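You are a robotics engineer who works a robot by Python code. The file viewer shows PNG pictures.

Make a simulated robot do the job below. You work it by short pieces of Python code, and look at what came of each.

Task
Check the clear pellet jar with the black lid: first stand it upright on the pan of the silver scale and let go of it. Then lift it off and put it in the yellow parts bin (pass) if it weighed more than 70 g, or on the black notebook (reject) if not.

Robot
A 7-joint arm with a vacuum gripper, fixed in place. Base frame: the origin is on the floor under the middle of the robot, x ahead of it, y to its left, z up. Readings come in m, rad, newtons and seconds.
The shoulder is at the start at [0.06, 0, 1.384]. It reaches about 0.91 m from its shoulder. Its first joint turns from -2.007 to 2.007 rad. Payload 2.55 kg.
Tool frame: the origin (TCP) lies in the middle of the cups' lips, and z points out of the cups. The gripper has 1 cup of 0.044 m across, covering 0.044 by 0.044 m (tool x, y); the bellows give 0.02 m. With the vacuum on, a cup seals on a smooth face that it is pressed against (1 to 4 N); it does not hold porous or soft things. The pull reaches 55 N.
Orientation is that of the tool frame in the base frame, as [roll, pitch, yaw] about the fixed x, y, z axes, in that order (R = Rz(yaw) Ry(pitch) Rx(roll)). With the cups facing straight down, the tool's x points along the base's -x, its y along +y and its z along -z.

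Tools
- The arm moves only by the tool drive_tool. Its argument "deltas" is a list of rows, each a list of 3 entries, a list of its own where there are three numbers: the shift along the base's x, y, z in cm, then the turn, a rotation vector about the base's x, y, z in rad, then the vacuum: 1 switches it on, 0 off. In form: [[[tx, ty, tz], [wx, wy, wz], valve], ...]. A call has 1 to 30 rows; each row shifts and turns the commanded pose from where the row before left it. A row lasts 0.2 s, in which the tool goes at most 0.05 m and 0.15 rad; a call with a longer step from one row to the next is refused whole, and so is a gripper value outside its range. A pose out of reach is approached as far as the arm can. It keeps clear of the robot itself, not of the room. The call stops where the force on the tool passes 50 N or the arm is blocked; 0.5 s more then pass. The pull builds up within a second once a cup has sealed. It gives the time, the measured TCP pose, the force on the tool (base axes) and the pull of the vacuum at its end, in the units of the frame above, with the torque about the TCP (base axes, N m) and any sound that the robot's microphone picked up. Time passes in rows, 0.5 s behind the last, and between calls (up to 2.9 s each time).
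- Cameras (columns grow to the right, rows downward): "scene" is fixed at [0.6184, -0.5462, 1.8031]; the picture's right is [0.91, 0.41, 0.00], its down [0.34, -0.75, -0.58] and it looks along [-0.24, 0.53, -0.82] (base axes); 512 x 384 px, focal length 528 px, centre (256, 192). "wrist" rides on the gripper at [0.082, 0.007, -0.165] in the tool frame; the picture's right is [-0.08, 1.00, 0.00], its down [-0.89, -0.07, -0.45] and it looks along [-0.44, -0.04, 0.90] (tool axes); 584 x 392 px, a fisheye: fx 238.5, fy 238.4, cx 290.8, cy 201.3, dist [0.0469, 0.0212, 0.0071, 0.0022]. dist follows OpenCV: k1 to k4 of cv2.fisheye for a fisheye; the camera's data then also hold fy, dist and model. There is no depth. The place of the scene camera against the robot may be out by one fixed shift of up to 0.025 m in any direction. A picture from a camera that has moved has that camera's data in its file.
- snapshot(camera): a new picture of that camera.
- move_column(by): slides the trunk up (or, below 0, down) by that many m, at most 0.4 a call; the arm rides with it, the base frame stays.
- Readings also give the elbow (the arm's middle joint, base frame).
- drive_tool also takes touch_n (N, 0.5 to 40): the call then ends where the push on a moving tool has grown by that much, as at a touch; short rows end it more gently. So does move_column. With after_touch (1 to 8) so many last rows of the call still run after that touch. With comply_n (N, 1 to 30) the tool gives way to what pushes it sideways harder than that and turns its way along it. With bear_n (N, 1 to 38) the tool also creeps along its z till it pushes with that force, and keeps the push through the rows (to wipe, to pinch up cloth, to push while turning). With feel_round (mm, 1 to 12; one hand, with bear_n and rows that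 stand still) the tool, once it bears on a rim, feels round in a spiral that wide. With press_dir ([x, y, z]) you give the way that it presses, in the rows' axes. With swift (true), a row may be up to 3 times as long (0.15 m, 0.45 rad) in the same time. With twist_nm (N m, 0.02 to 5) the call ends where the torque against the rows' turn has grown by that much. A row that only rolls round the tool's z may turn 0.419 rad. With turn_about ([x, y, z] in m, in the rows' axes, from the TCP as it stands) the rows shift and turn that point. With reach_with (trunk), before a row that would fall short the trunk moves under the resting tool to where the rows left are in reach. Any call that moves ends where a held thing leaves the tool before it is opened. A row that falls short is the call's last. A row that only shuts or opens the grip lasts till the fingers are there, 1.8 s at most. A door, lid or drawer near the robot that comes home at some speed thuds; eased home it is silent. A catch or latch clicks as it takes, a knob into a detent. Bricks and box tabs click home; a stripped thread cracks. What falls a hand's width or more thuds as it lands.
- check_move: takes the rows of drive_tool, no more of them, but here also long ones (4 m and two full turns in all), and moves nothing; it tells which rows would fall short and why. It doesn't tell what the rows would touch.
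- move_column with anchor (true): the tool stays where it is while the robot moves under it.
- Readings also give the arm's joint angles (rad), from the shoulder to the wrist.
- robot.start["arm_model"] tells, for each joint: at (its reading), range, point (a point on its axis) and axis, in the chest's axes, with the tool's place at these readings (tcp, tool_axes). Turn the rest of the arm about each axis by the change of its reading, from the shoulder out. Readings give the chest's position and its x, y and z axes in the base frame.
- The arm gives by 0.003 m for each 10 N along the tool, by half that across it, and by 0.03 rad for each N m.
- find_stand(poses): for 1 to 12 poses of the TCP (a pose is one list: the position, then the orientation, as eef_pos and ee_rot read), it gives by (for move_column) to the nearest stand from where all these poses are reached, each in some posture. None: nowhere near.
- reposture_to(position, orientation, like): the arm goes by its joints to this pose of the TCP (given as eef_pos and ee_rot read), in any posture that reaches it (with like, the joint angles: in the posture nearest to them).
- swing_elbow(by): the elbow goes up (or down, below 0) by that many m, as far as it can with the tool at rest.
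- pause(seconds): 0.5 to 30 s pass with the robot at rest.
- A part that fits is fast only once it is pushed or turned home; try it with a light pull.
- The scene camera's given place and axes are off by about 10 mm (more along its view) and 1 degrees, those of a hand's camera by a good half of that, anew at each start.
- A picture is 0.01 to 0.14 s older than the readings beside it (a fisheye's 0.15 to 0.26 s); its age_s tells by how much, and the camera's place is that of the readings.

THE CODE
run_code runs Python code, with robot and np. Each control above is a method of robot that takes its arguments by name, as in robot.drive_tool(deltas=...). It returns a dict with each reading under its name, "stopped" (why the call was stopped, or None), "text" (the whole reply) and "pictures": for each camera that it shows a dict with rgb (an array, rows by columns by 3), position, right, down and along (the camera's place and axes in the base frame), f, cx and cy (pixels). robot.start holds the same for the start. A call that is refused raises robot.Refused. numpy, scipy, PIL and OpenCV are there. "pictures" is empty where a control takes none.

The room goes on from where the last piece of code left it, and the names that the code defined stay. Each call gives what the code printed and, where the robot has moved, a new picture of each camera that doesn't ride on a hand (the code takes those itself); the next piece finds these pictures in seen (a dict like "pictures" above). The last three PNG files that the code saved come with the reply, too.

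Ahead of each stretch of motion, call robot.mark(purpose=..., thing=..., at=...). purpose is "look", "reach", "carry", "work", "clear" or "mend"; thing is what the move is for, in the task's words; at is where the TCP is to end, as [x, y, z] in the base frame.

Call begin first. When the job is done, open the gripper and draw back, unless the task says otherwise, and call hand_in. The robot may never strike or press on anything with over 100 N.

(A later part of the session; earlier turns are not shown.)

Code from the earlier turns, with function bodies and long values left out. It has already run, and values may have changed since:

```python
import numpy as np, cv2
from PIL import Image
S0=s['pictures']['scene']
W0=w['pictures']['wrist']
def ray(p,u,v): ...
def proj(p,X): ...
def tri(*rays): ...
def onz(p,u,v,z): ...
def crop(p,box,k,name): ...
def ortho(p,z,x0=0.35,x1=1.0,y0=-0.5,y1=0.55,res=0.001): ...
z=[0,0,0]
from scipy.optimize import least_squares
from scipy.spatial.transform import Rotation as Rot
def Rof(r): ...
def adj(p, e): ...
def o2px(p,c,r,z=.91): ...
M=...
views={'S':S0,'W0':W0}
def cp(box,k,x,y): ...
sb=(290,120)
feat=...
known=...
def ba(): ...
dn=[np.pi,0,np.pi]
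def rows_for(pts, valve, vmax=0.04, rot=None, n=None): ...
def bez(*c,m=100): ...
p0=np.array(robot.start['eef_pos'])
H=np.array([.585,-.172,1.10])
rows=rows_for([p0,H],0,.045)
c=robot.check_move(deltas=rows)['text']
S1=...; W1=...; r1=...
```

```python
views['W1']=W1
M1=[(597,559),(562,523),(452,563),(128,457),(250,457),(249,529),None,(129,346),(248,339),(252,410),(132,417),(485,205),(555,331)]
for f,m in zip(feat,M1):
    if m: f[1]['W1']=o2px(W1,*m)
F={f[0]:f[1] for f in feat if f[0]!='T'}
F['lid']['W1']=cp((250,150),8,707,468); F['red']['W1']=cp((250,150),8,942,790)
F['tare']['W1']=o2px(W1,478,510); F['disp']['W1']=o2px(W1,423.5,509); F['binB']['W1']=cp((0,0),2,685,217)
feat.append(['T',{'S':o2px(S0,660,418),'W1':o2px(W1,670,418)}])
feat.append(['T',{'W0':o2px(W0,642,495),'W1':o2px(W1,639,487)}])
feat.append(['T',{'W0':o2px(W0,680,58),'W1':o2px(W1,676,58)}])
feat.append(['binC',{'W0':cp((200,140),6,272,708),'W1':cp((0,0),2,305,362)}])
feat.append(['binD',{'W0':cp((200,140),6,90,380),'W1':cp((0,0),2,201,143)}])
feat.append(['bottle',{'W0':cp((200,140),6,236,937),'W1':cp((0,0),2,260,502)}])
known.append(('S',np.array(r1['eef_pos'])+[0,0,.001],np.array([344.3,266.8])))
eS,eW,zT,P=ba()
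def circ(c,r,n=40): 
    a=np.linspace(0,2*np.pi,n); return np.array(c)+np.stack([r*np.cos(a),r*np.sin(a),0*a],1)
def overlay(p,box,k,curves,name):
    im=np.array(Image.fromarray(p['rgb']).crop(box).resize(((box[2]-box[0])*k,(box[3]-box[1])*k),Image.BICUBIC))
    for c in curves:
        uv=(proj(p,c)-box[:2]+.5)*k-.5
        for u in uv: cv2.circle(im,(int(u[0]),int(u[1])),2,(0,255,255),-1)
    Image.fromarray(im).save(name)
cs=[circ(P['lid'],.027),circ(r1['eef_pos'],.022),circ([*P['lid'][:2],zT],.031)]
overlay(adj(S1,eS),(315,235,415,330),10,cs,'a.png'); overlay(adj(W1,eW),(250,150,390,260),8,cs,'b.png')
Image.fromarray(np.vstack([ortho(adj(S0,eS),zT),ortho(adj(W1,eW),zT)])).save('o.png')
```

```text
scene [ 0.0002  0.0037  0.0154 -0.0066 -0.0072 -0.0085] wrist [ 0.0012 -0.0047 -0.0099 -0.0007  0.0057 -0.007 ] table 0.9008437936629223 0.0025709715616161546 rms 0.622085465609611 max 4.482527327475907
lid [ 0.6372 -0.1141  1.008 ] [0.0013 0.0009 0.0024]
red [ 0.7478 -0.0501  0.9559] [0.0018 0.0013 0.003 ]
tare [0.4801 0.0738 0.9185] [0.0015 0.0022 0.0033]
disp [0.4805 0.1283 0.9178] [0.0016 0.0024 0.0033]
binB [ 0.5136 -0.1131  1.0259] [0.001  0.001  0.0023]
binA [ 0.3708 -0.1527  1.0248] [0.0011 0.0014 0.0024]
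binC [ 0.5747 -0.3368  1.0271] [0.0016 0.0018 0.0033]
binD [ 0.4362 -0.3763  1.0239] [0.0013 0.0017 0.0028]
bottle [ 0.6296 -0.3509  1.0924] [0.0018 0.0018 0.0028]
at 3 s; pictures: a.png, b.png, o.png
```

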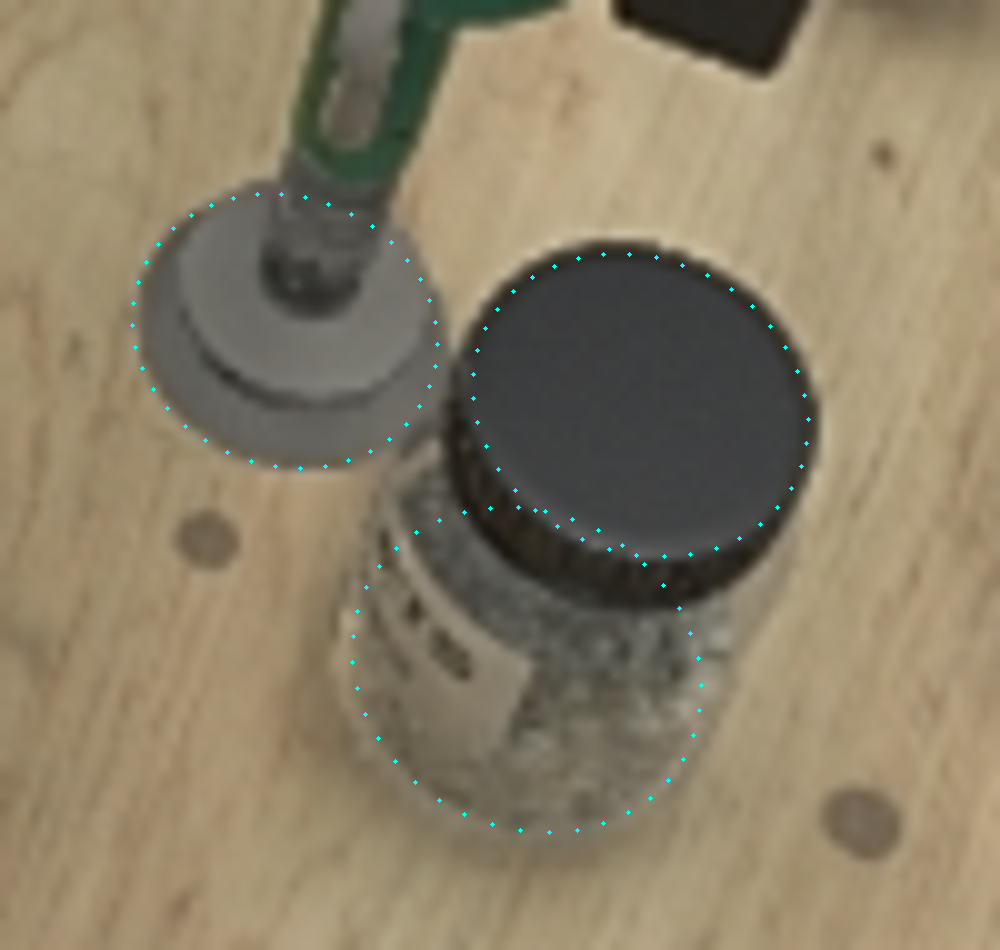

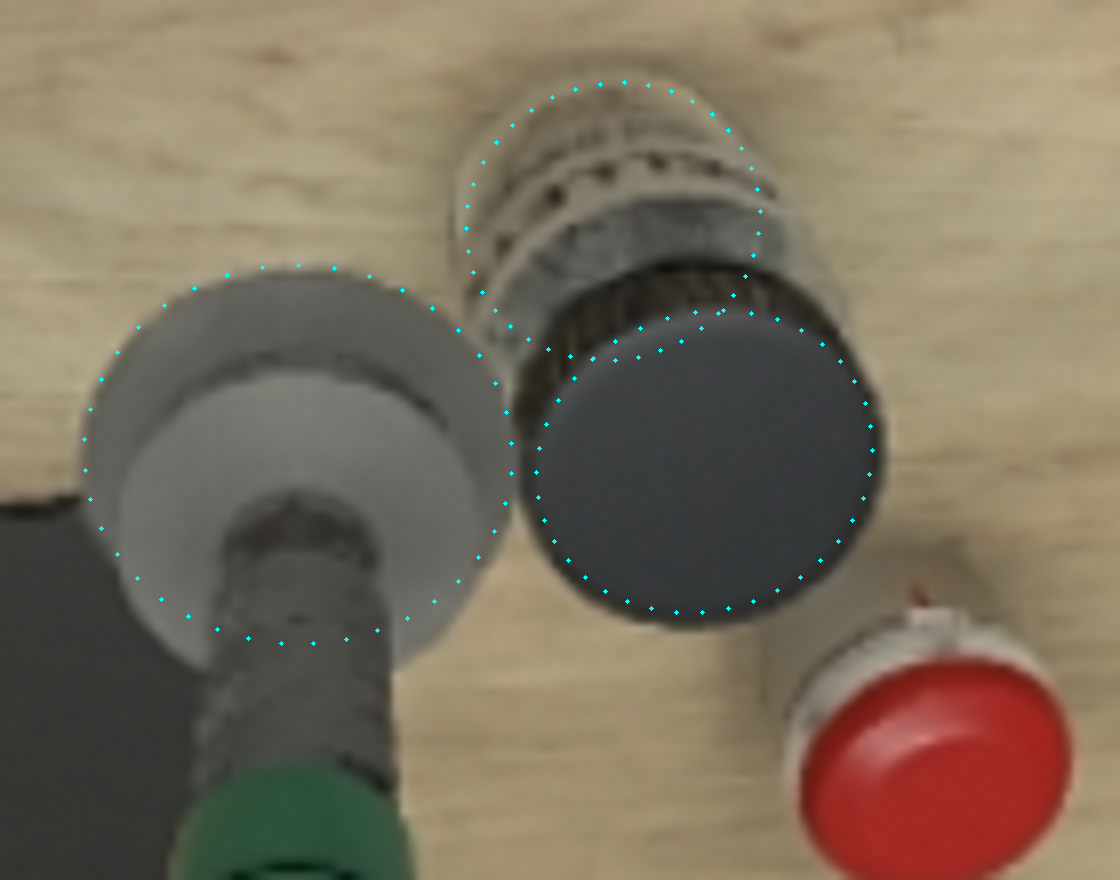

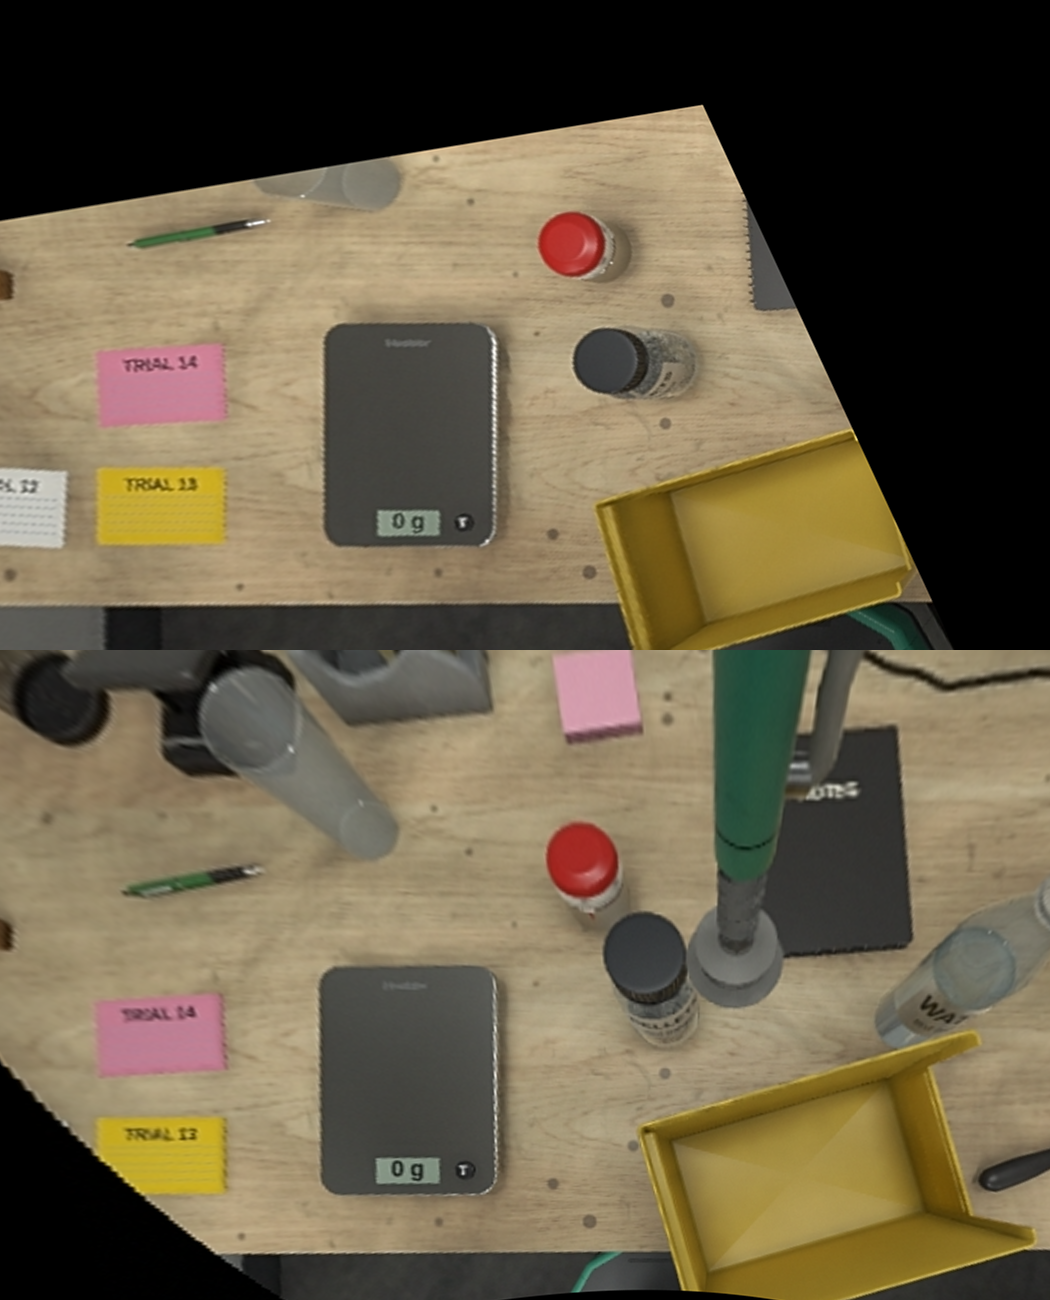

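```python
p0=np.array(r1['eef_pos']); G=np.array([.6377,-.114,1.022])
rows=rows_for(bez(p0,[G[0],G[1],1.06],G),0,.03)
c=robot.check_move(deltas=rows+[[[0,0,-3],z,0]])['text']; print(c)
if 'every row' in c:
    robot.mark(purpose='reach',thing='clear pellet jar with the black lid',at=[G[0],G[1],1.005])
    r=robot.drive_tool(deltas=rows); print(r['text'])
    W2=robot.snapshot(camera='wrist')['pictures']['wrist']; S2=robot.snapshot(camera='scene')['pictures']['scene']
    cs=[circ(P['lid'],.029),circ(r['eef_pos'],.022)]
    overlay(adj(S2,eS),(325,235,425,330),10,cs,'a.png'); overlay(adj(W2,eW),(220,130,360,260),7,cs,'b.png')
```

```text
every row is in reach
clock: 5.2
eef_pos: [0.6396, -0.1123, 1.0229]
ee_rot: [-3.141, -0.001, 3.14]
ft_force: [0.1, -0.6, -0.3]
wrist_torque: [0.02, -0.03, 0.02]
pull: 0.0
joint angles: [0.192, 1.292, -0.096, 0.997, 0.0, 0.949, -0.192]
elbow: [0.3656, -0.0588, 1.4499]
joints allow a turn about the tool's z of: [3.142, -2.793]
trunk travel left (down, up): [-0.936, 0.054]
chest position: [0.0034, -0.0001, 1.3846]
chest axes: [[1.0, 0.0, -0.0017], [0.0, 1.0, -0.0006], [0.0017, 0.0006, 1.0]]
at 5 s; pictures: scene, a.png, b.png
```

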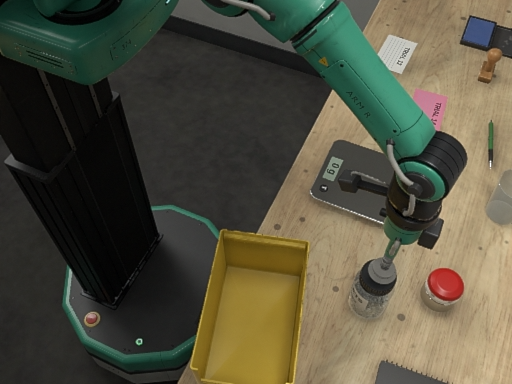

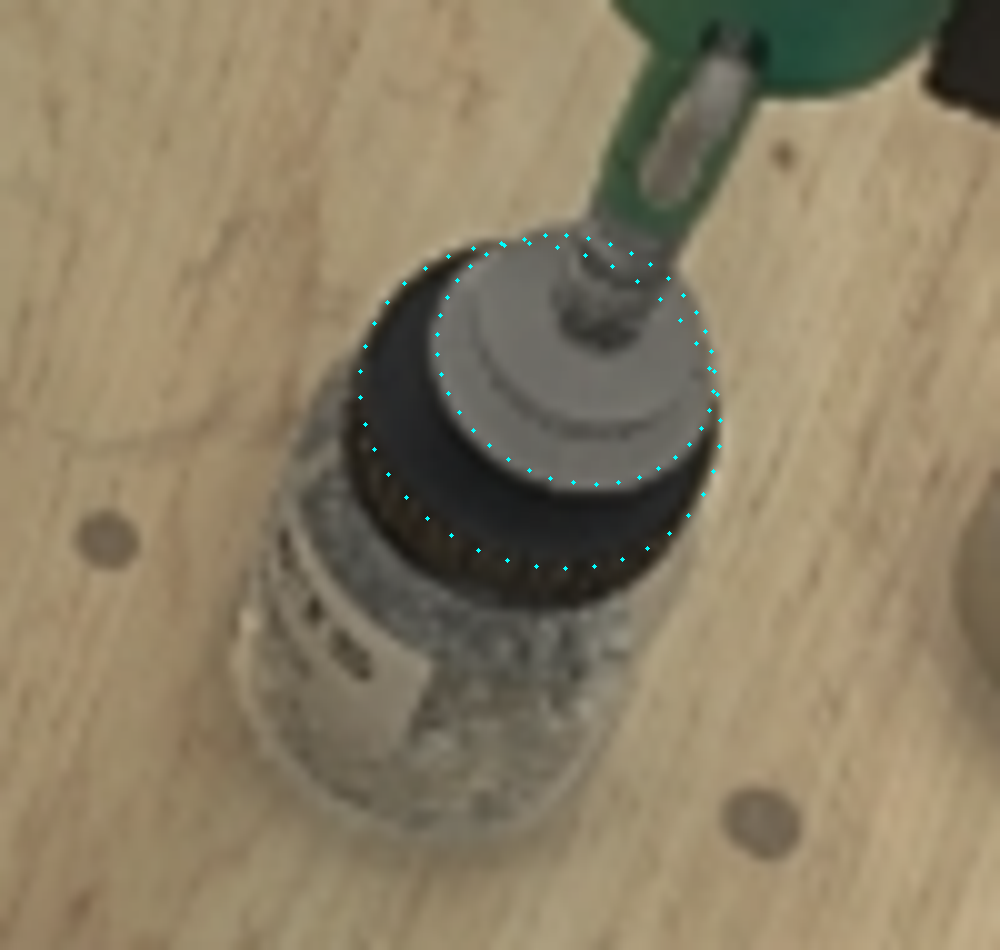

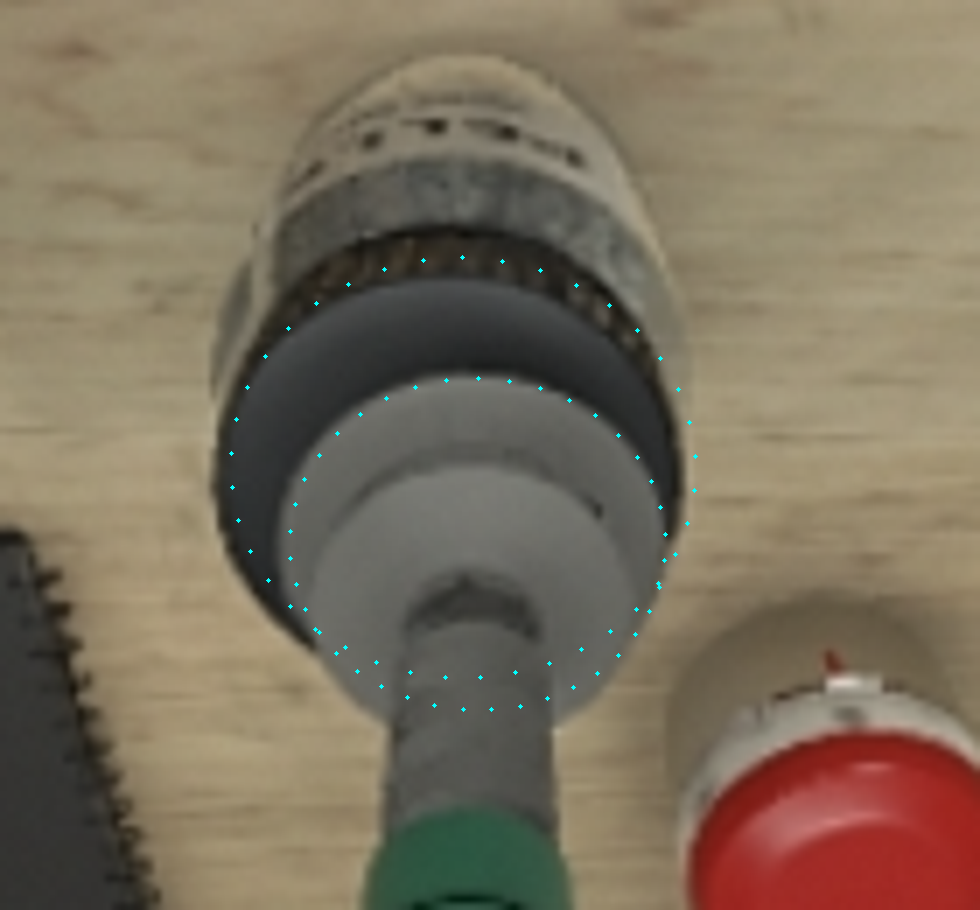

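```python
robot.mark(purpose='reach',thing='clear pellet jar with the black lid',at=[.638,-.1145,1.005])
rows=[[[-.08,-.11,-.45],z,1]]*2+[[[0,0,-.3],z,1]]*6
r=robot.drive_tool(deltas=rows,touch_n=3); print(r['text']); rg=r
W2=robot.snapshot(camera='wrist')['pictures']['wrist']; S2=robot.snapshot(camera='scene')['pictures']['scene']
cs=[circ(P['lid'],.029),circ(r['eef_pos'],.022)]
overlay(adj(S2,eS),(325,235,425,330),8,cs,'a.png'); overlay(adj(W2,eW),(220,130,360,260),6,cs,'b.png')
```

```text
clock: 6.2
eef_pos: [0.6367, -0.1119, 1.0205]
ee_rot: [3.139, 0.002, -3.141]
ft_force: [5.6, 4.9, 0.0]
wrist_torque: [0.05, -0.1, 0.05]
pull: 54.5
joint angles: [0.195, 1.309, -0.096, 0.977, 0.003, 0.953, -0.197]
elbow: [0.3673, -0.0589, 1.4477]
joints allow a turn about the tool's z of: [3.142, -2.793]
trunk travel left (down, up): [-0.936, 0.054]
chest position: [-0.0015, 0.0017, 1.3844]
chest axes: [[1.0, 0.0, 0.0016], [0.0, 1.0, -0.0012], [-0.0016, 0.0012, 1.0]]
stopped in row 3: the force on the tool changed by as much as was asked; the commanded pose now lies on the row's line, as far along as the tool got
at 6 s; pictures: scene, a.png, b.png
```

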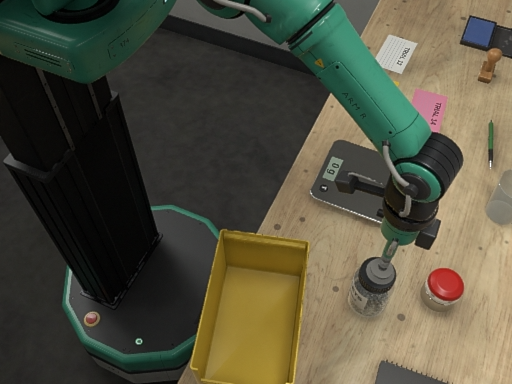

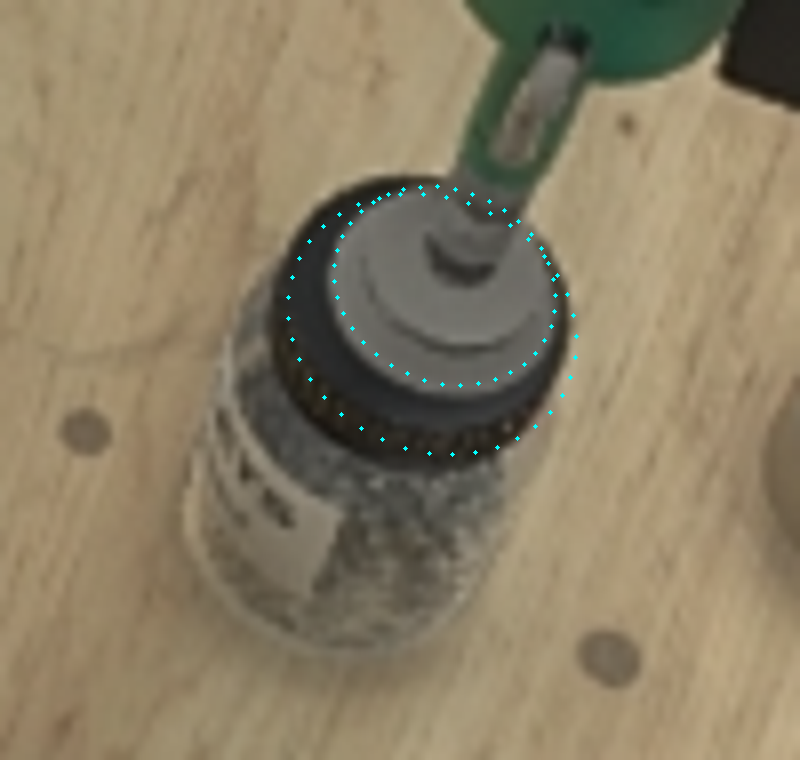

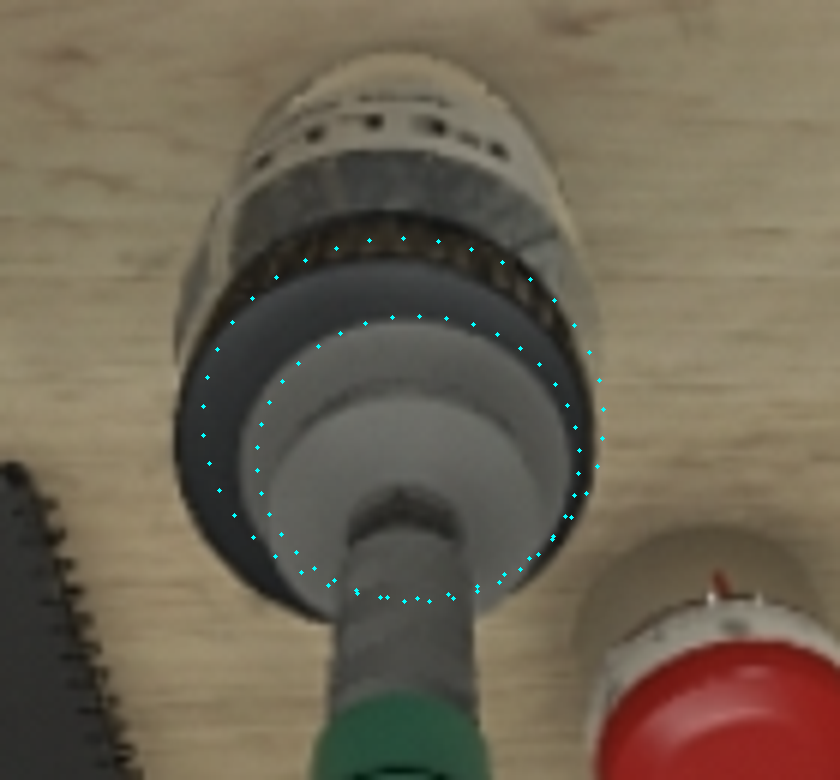

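```python
r=robot.pause(seconds=0.6); print(r['text'])
W2=robot.snapshot(camera='wrist')['pictures']['wrist']; S2=robot.snapshot(camera='scene')['pictures']['scene']
cs=[circ(P['lid'],.029),circ(r['eef_pos'],.022),circ([*P['lid'][:2],zT],.033)]
overlay(adj(S2,eS),(325,235,425,330),8,cs,'a.png'); overlay(adj(W2,eW),(220,130,360,260),6,cs,'b.png')
```

```text
clock: 6.9
eef_pos: [0.6359, -0.1127, 1.0186]
ee_rot: [3.139, 0.002, -3.141]
ft_force: [5.5, 5.2, 0.0]
mean force: [4.97, 5.3, 0.04]
wrist_torque: [0.11, -0.08, 0.01]
pull: 55.1
joint angles: [0.197, 1.307, -0.094, 0.979, 0.003, 0.949, -0.199]
elbow: [0.366, -0.0579, 1.4473]
trunk travel left (down, up): [-0.936, 0.054]
chest position: [-0.0016, 0.0017, 1.3844]
chest axes: [[1.0, 0.0, 0.0017], [0.0, 1.0, -0.0013], [-0.0017, 0.0013, 1.0]]
at 7 s; pictures: scene, a.png, b.png
```

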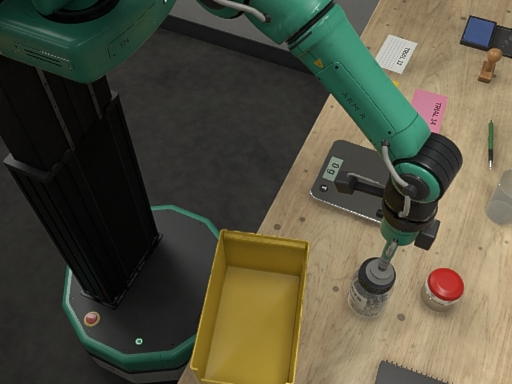

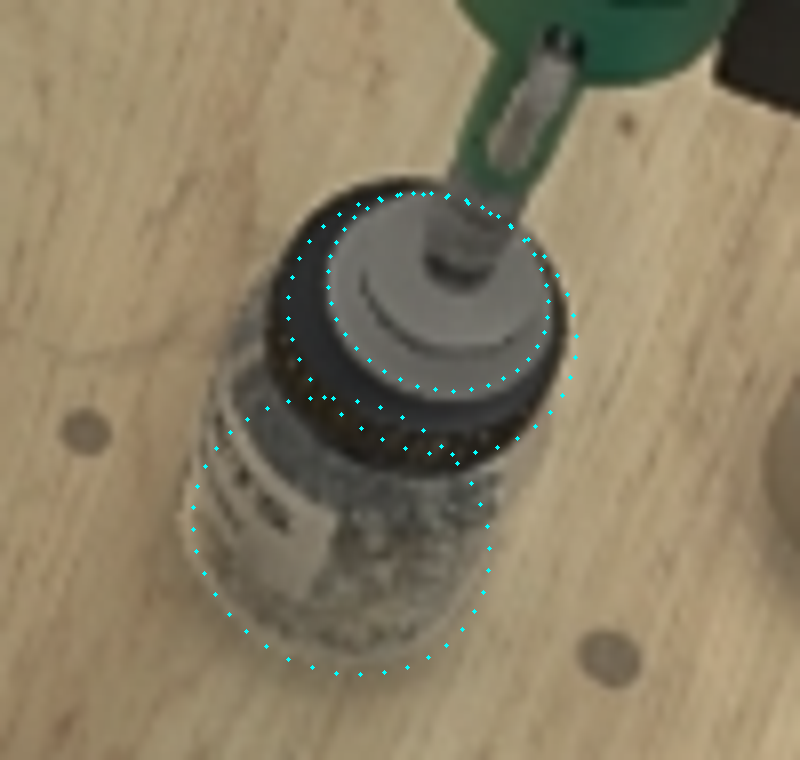

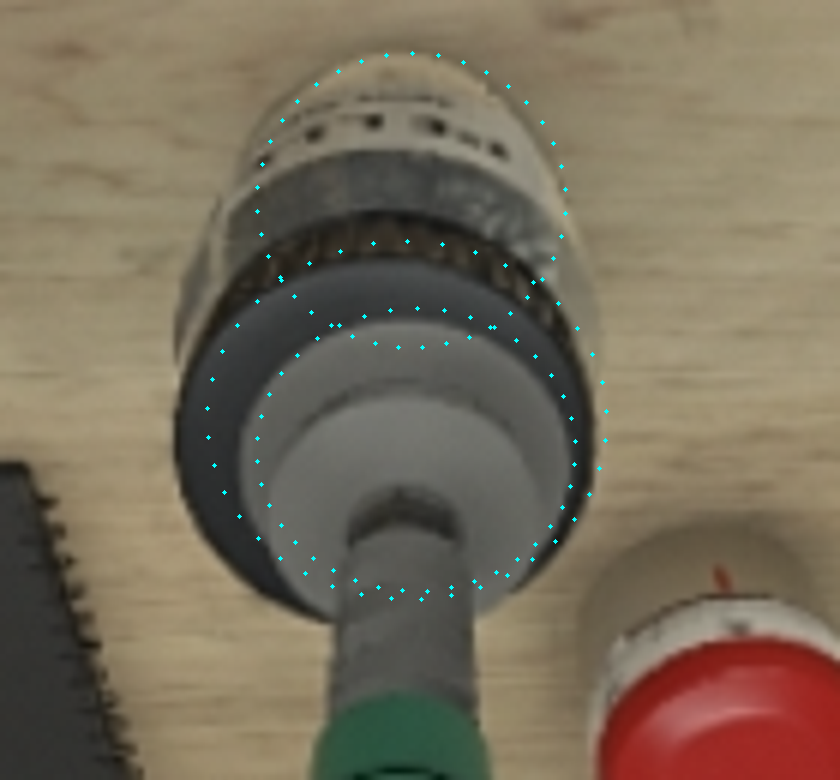

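```python
p0=np.array(r['eef_pos']); A=np.array([.578,.128,1.046])
path=bez(p0,p0+[-.005,0,.07],[.60,-.02,1.09],[A[0],A[1],1.11],A)
rows=rows_for(path,1,.035)
c=robot.check_move(deltas=rows)['text']; print(c,len(rows),path[::10])
if 'every row' in c:
    robot.mark(purpose='carry',thing='clear pellet jar with the black lid, to the pan of the silver scale',at=[A[0],A[1],1.028])
    r=robot.drive_tool(deltas=rows); print(r['text'])
    W2=robot.snapshot(camera='wrist')['pictures']['wrist']; S2=robot.snapshot(camera='scene')['pictures']['scene']
    crop(S2,(290,70,460,250),6,'a.png'); Image.fromarray(W2['rgb']).resize((1168,784),Image.LANCZOS).save('w.png')
```

```text
every row is in reach 13 [[ 0.6359 -0.1127  1.0186]
 [ 0.6324 -0.1072  1.043 ]
 [ 0.6266 -0.0915  1.0609]
 [ 0.6193 -0.0672  1.0738]
 [ 0.6111 -0.0362  1.0825]
 [ 0.6027 -0.0009  1.0876]
 [ 0.5948  0.0359  1.0892]
 [ 0.5878  0.071   1.0867]
 [ 0.5825  0.1008  1.0792]
 [ 0.5791  0.1213  1.0654]]
clock: 9.7
eef_pos: [0.5779, 0.1281, 1.0486]
ee_rot: [3.141, 0.002, -3.141]
ft_force: [4.4, 5.0, 0.4]
wrist_torque: [0.1, -0.08, 0.02]
pull: 55.2
joint angles: [-0.239, 1.004, 0.028, 1.325, 0.002, 0.784, 0.237]
elbow: [0.3403, 0.0691, 1.5192]
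joints allow a turn about the tool's z of: [2.793, -3.142]
trunk travel left (down, up): [-0.936, 0.054]
chest position: [-0.0014, 0.0013, 1.3844]
chest axes: [[1.0, 0.0, 0.0016], [0.0, 1.0, -0.0009], [-0.0016, 0.0009, 1.0]]
at 10 s; pictures: scene, a.png, w.png
```

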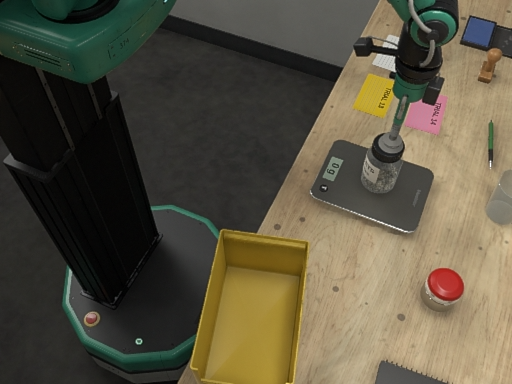

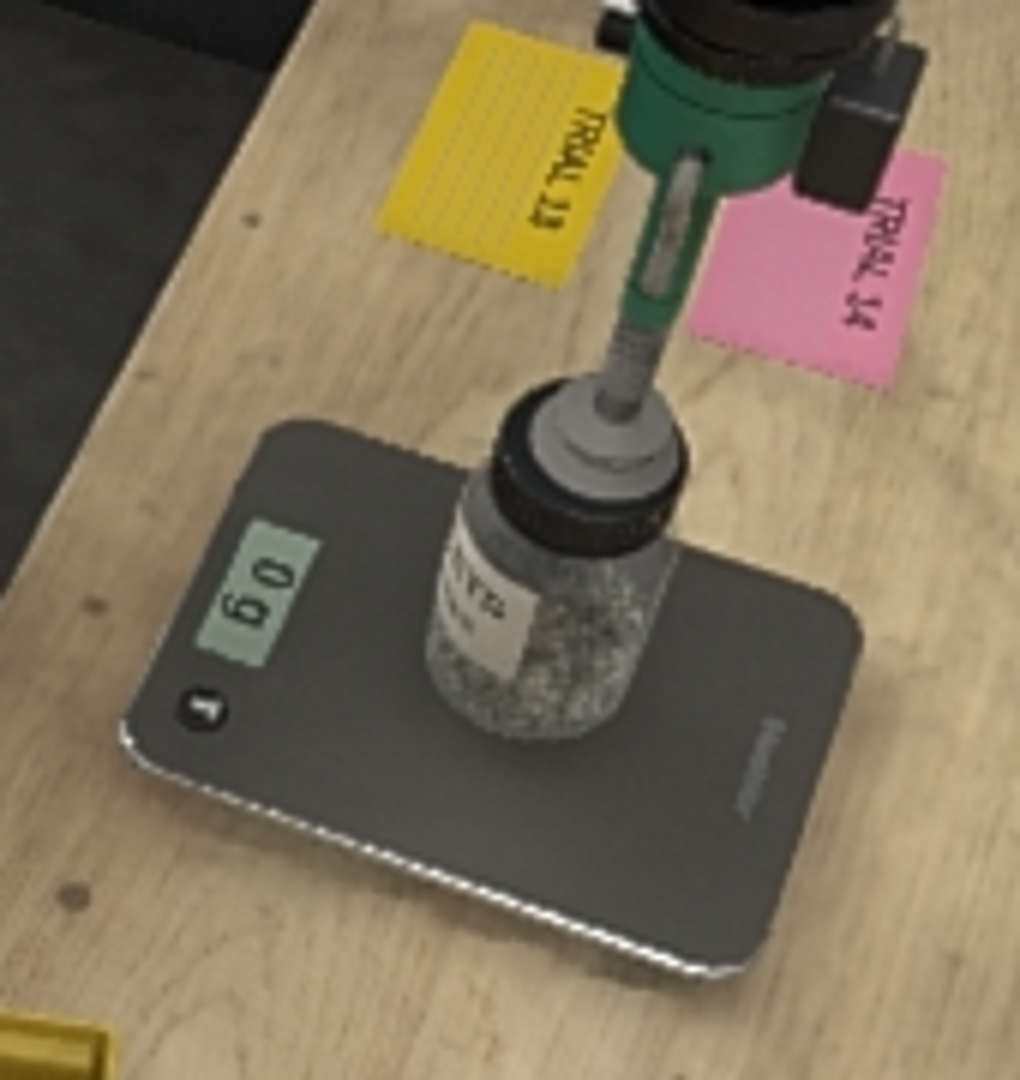

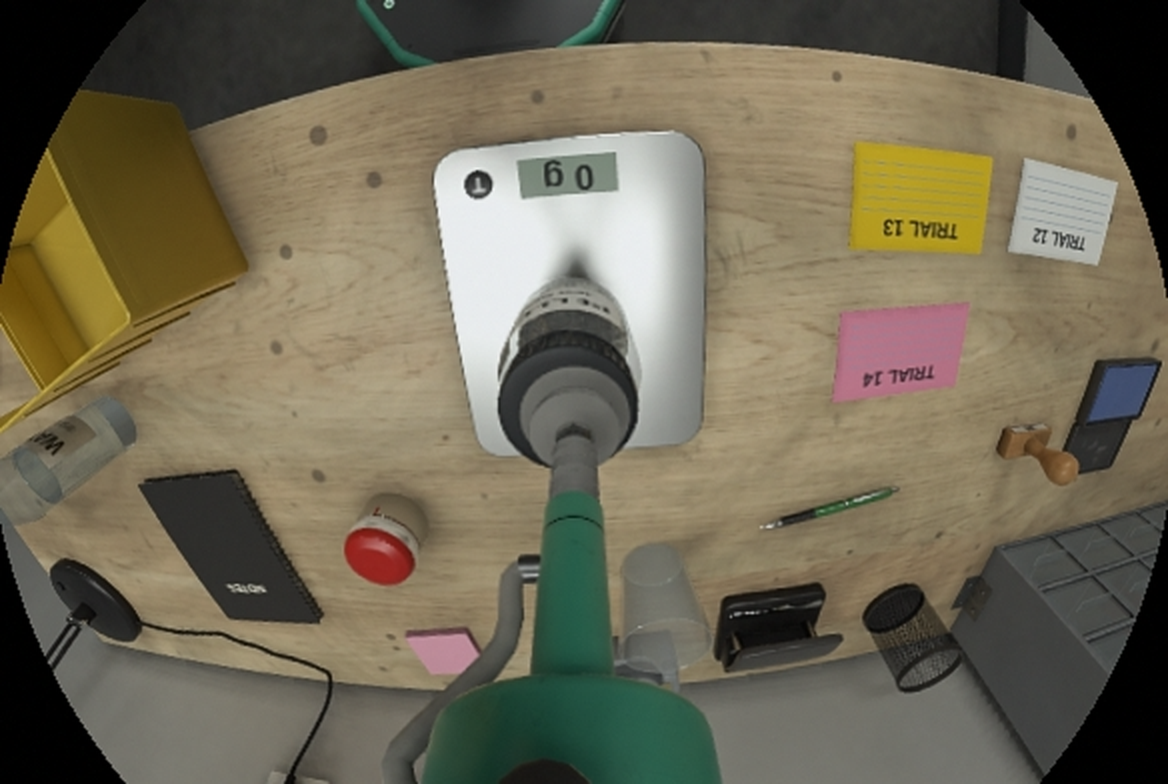

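```python
rows=[[[0,0,-.4],z,1]]*3+[[[0,0,-.2],z,1]]*9
r=robot.drive_tool(deltas=rows,touch_n=2.5); print(r['text'])
def look():
    global W2,S2
    W2=robot.snapshot(camera='wrist')['pictures']['wrist']; S2=robot.snapshot(camera='scene')['pictures']['scene']
    crop(S2,(290,90,460,250),6,'a.png'); crop(W2,(200,55,370,255),5,'b.png'); Image.open('b.png').rotate(180).save('b.png')
look()
```

```text
clock: 11.9
eef_pos: [0.5784, 0.1271, 1.0298]
ee_rot: [3.141, 0.002, -3.141]
ft_force: [5.3, 4.3, -0.1]
wrist_torque: [0.09, -0.11, 0.01]
pull: 54.7
joint angles: [-0.237, 1.042, 0.037, 1.299, 0.002, 0.763, 0.236]
elbow: [0.3381, 0.0691, 1.5063]
joints allow a turn about the tool's z of: [2.793, -3.142]
trunk travel left (down, up): [-0.936, 0.054]
chest position: [-0.0013, 0.0014, 1.3844]
chest axes: [[1.0, 0.0, 0.0016], [0.0, 1.0, -0.001], [-0.0016, 0.001, 1.0]]
stopped in row 9: the force on the tool changed by as much as was asked; the commanded pose now lies on the row's line, as far along as the tool got
at 12 s; pictures: scene, a.png, b.png
```

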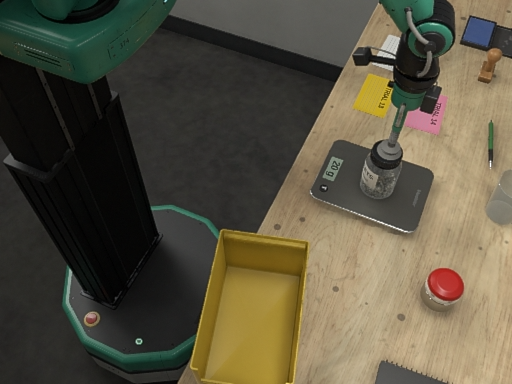

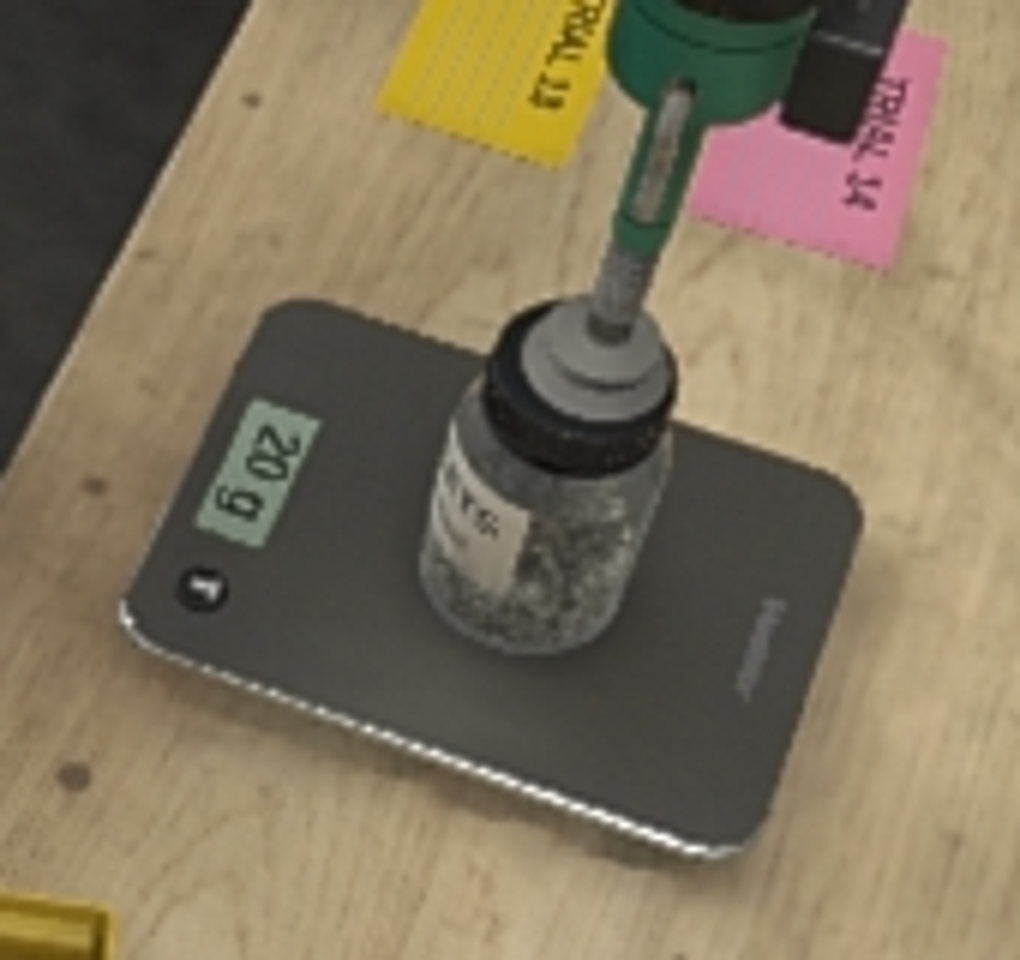

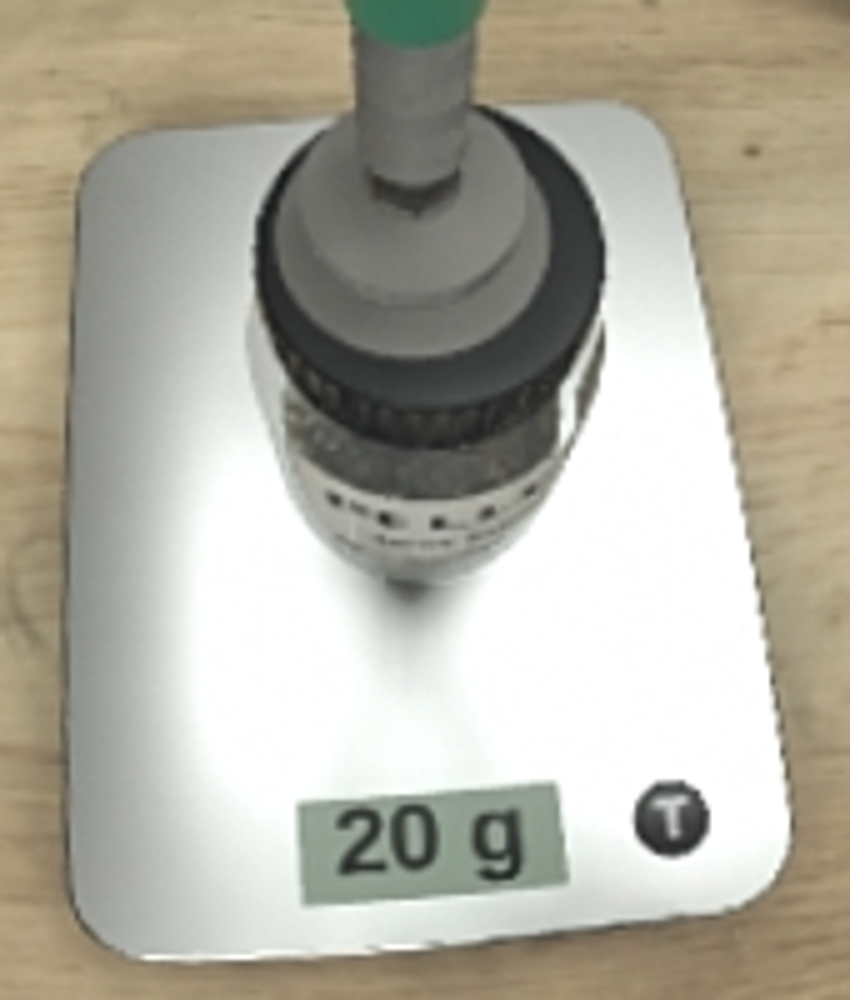

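```python
rp=r
robot.mark(purpose='clear',thing='clear pellet jar with the black lid, on the scale',at=[.578,.127,1.055])
rows=[[[0,0,-.05],z,0]]+[[z,z,0]]*3+[[[0,0,d],z,0] for d in (.4,.9,1.0,.5)]
r=robot.drive_tool(deltas=rows); print(r['text'])
r=robot.pause(seconds=1.5); look(); Image.open('b.png').resize((425,500)).save('c.png')
r=robot.pause(seconds=1.0); print(r['text']); look()
```

```text
clock: 14.3
eef_pos: [0.5778, 0.1254, 1.0583]
ee_rot: [3.141, 0.002, -3.141]
ft_force: [0.2, 0.0, 0.6]
wrist_torque: [0.02, 0.03, -0.02]
pull: 0.0
joint angles: [-0.237, 0.963, 0.035, 1.351, 0.002, 0.787, 0.236]
elbow: [0.3317, 0.0663, 1.5296]
joints allow a turn about the tool's z of: [2.793, -3.142]
trunk travel left (down, up): [-0.936, 0.054]
chest position: [0.0025, 0.0009, 1.3843]
chest axes: [[1.0, 0.0, -0.0015], [0.0, 1.0, -0.0016], [0.0015, 0.0016, 1.0]]
clock: 16.8
eef_pos: [0.5778, 0.1254, 1.058]
ee_rot: [3.141, 0.001, -3.141]
ft_force: [-0.8, 0.2, 0.2]
mean force: [-0.04, -0.17, 0.07]
wrist_torque: [0.01, -0.04, -0.01]
pull: 0.0
joint angles: [-0.237, 0.965, 0.035, 1.351, 0.002, 0.789, 0.236]
elbow: [0.3321, 0.0653, 1.5292]
trunk travel left (down, up): [-0.936, 0.054]
chest position: [0.0026, 0.001, 1.3843]
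chest axes: [[1.0, 0.0, -0.0015], [0.0, 1.0, -0.0016], [0.0015, 0.0016, 1.0]]
at 17 s; pictures: scene, c.png, a.png, b.png
```

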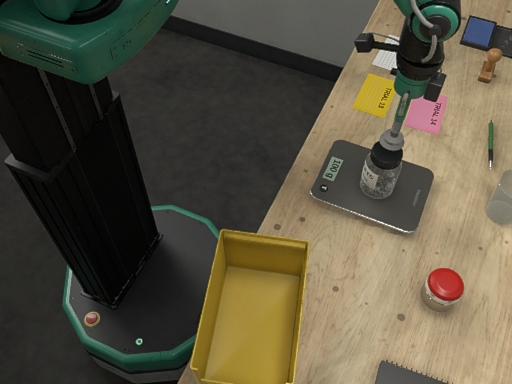

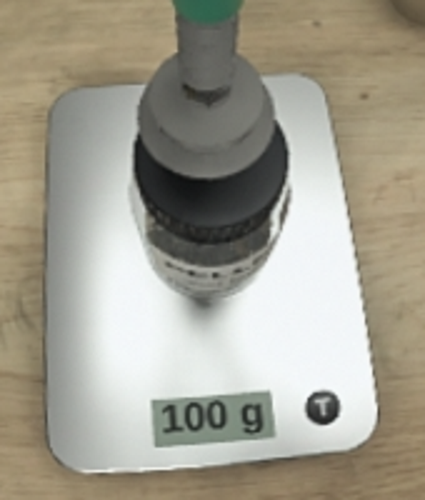

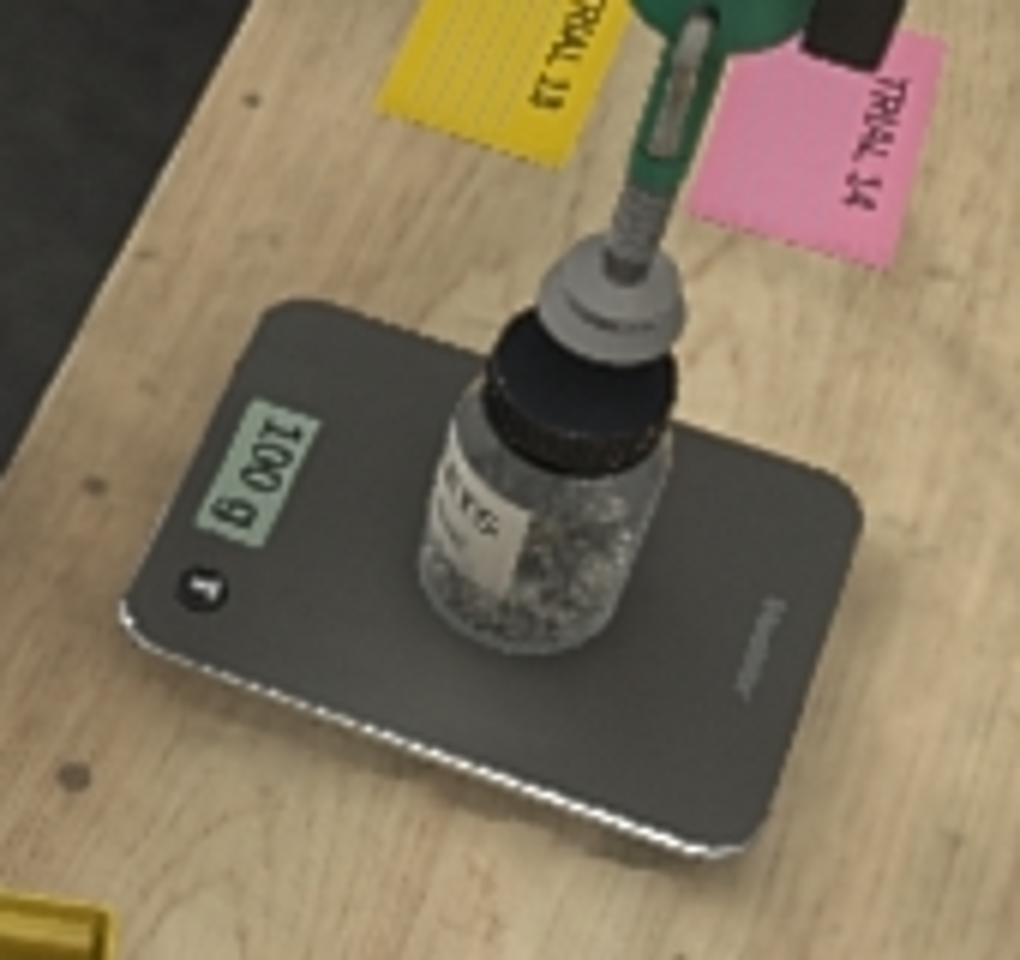

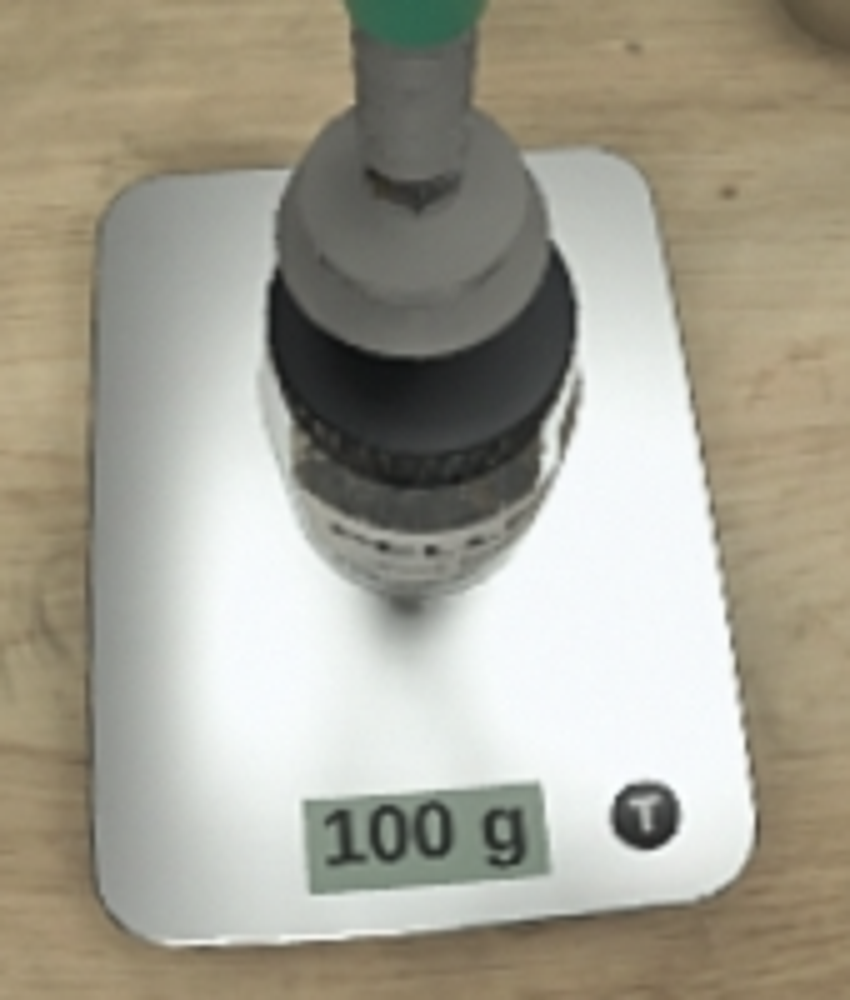

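```python
robot.mark(purpose='reach',thing='clear pellet jar with the black lid',at=[.577,.1245,1.028])
rows=[[[-.02,-.02,-.5],z,0]]*3+[[[0,0,-.5],z,0],[[0,0,-.4],z,0],[[0,0,-.3],z,0]]+[[[0,0,-.2],z,1]]*4
r=robot.drive_tool(deltas=rows,touch_n=2.5); print(r['text']); look()
p0=np.array(r['eef_pos']); B=np.array([.476,-.248,1.032])
path=bez(p0,p0+[0,0,.12],[.525,-.02,1.21],[B[0],B[1],1.23],[B[0],B[1],1.21],B)
rim=[P['binA'],P['binB'],P['binC'],P['binD'],P['binA']]
rimp=np.vstack([np.linspace(a,b,60) for a,b in zip(rim[:-1],rim[1:])]+[np.linspace(P['binA'],P['binB'],60)+[.004,-.015,0]])
def clear(q):
    dr=np.maximum(np.hypot(*(rimp[:,:2]-q[:2]).T)-.035,0); dz=np.maximum(q[2]-.112-rimp[:,2],0); return np.hypot(dr,dz).min()
print([(q.round(3).tolist(),round(clear(q),3)) for q in path[::7]])
rows=rows_for(path,1,.042); print(len(rows),robot.check_move(deltas=rows)['text'])
```

```text
clock: 19.0
eef_pos: [0.5752, 0.1257, 1.0291]
ee_rot: [-3.141, 0.001, 3.14]
ft_force: [2.8, 0.0, 1.1]
wrist_torque: [0.03, -0.03, -0.03]
pull: 55.2
joint angles: [-0.236, 1.025, 0.051, 1.312, 0.0, 0.752, 0.237]
elbow: [0.3373, 0.0681, 1.5114]
joints allow a turn about the tool's z of: [2.793, -3.142]
trunk travel left (down, up): [-0.936, 0.054]
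chest position: [-0.001, 0.0006, 1.3845]
chest axes: [[1.0, 0.0, 0.0011], [0.0, 1.0, -0.0011], [-0.0011, 0.0011, 1.0]]
stopped in row 8: the force on the tool changed by as much as was asked; the commanded pose now lies on the row's line, as far along as the tool got
[([0.575, 0.126, 1.029], np.float64(0.212)), ([0.573, 0.119, 1.069], np.float64(0.204)), ([0.567, 0.099, 1.103], np.float64(0.183)), ([0.557, 0.068, 1.131], np.float64(0.152)), ([0.546, 0.03, 1.155], np.float64(0.113)), ([0.534, -0.013, 1.173], np.float64(0.076)), ([0.522, -0.059, 1.187], np.float64(0.053)), ([0.511, -0.104, 1.195], np.float64(0.057)), ([0.5, -0.145, 1.198], np.float64(0.059)), ([0.492, -0.18, 1.194], np.float64(0.056)), ([0.485, -0.209, 1.183], np.float64(0.048)), ([0.48, -0.229, 1.163], np.float64(0.037)), ([0.477, -0.241, 1.134], np.float64(0.034)), ([0.476, -0.247, 1.094], np.float64(0.036)), ([0.476, -0.248, 1.041], np.float64(0.037))]
22 every row is in reach
at 19 s; pictures: scene, a.png, b.png
```

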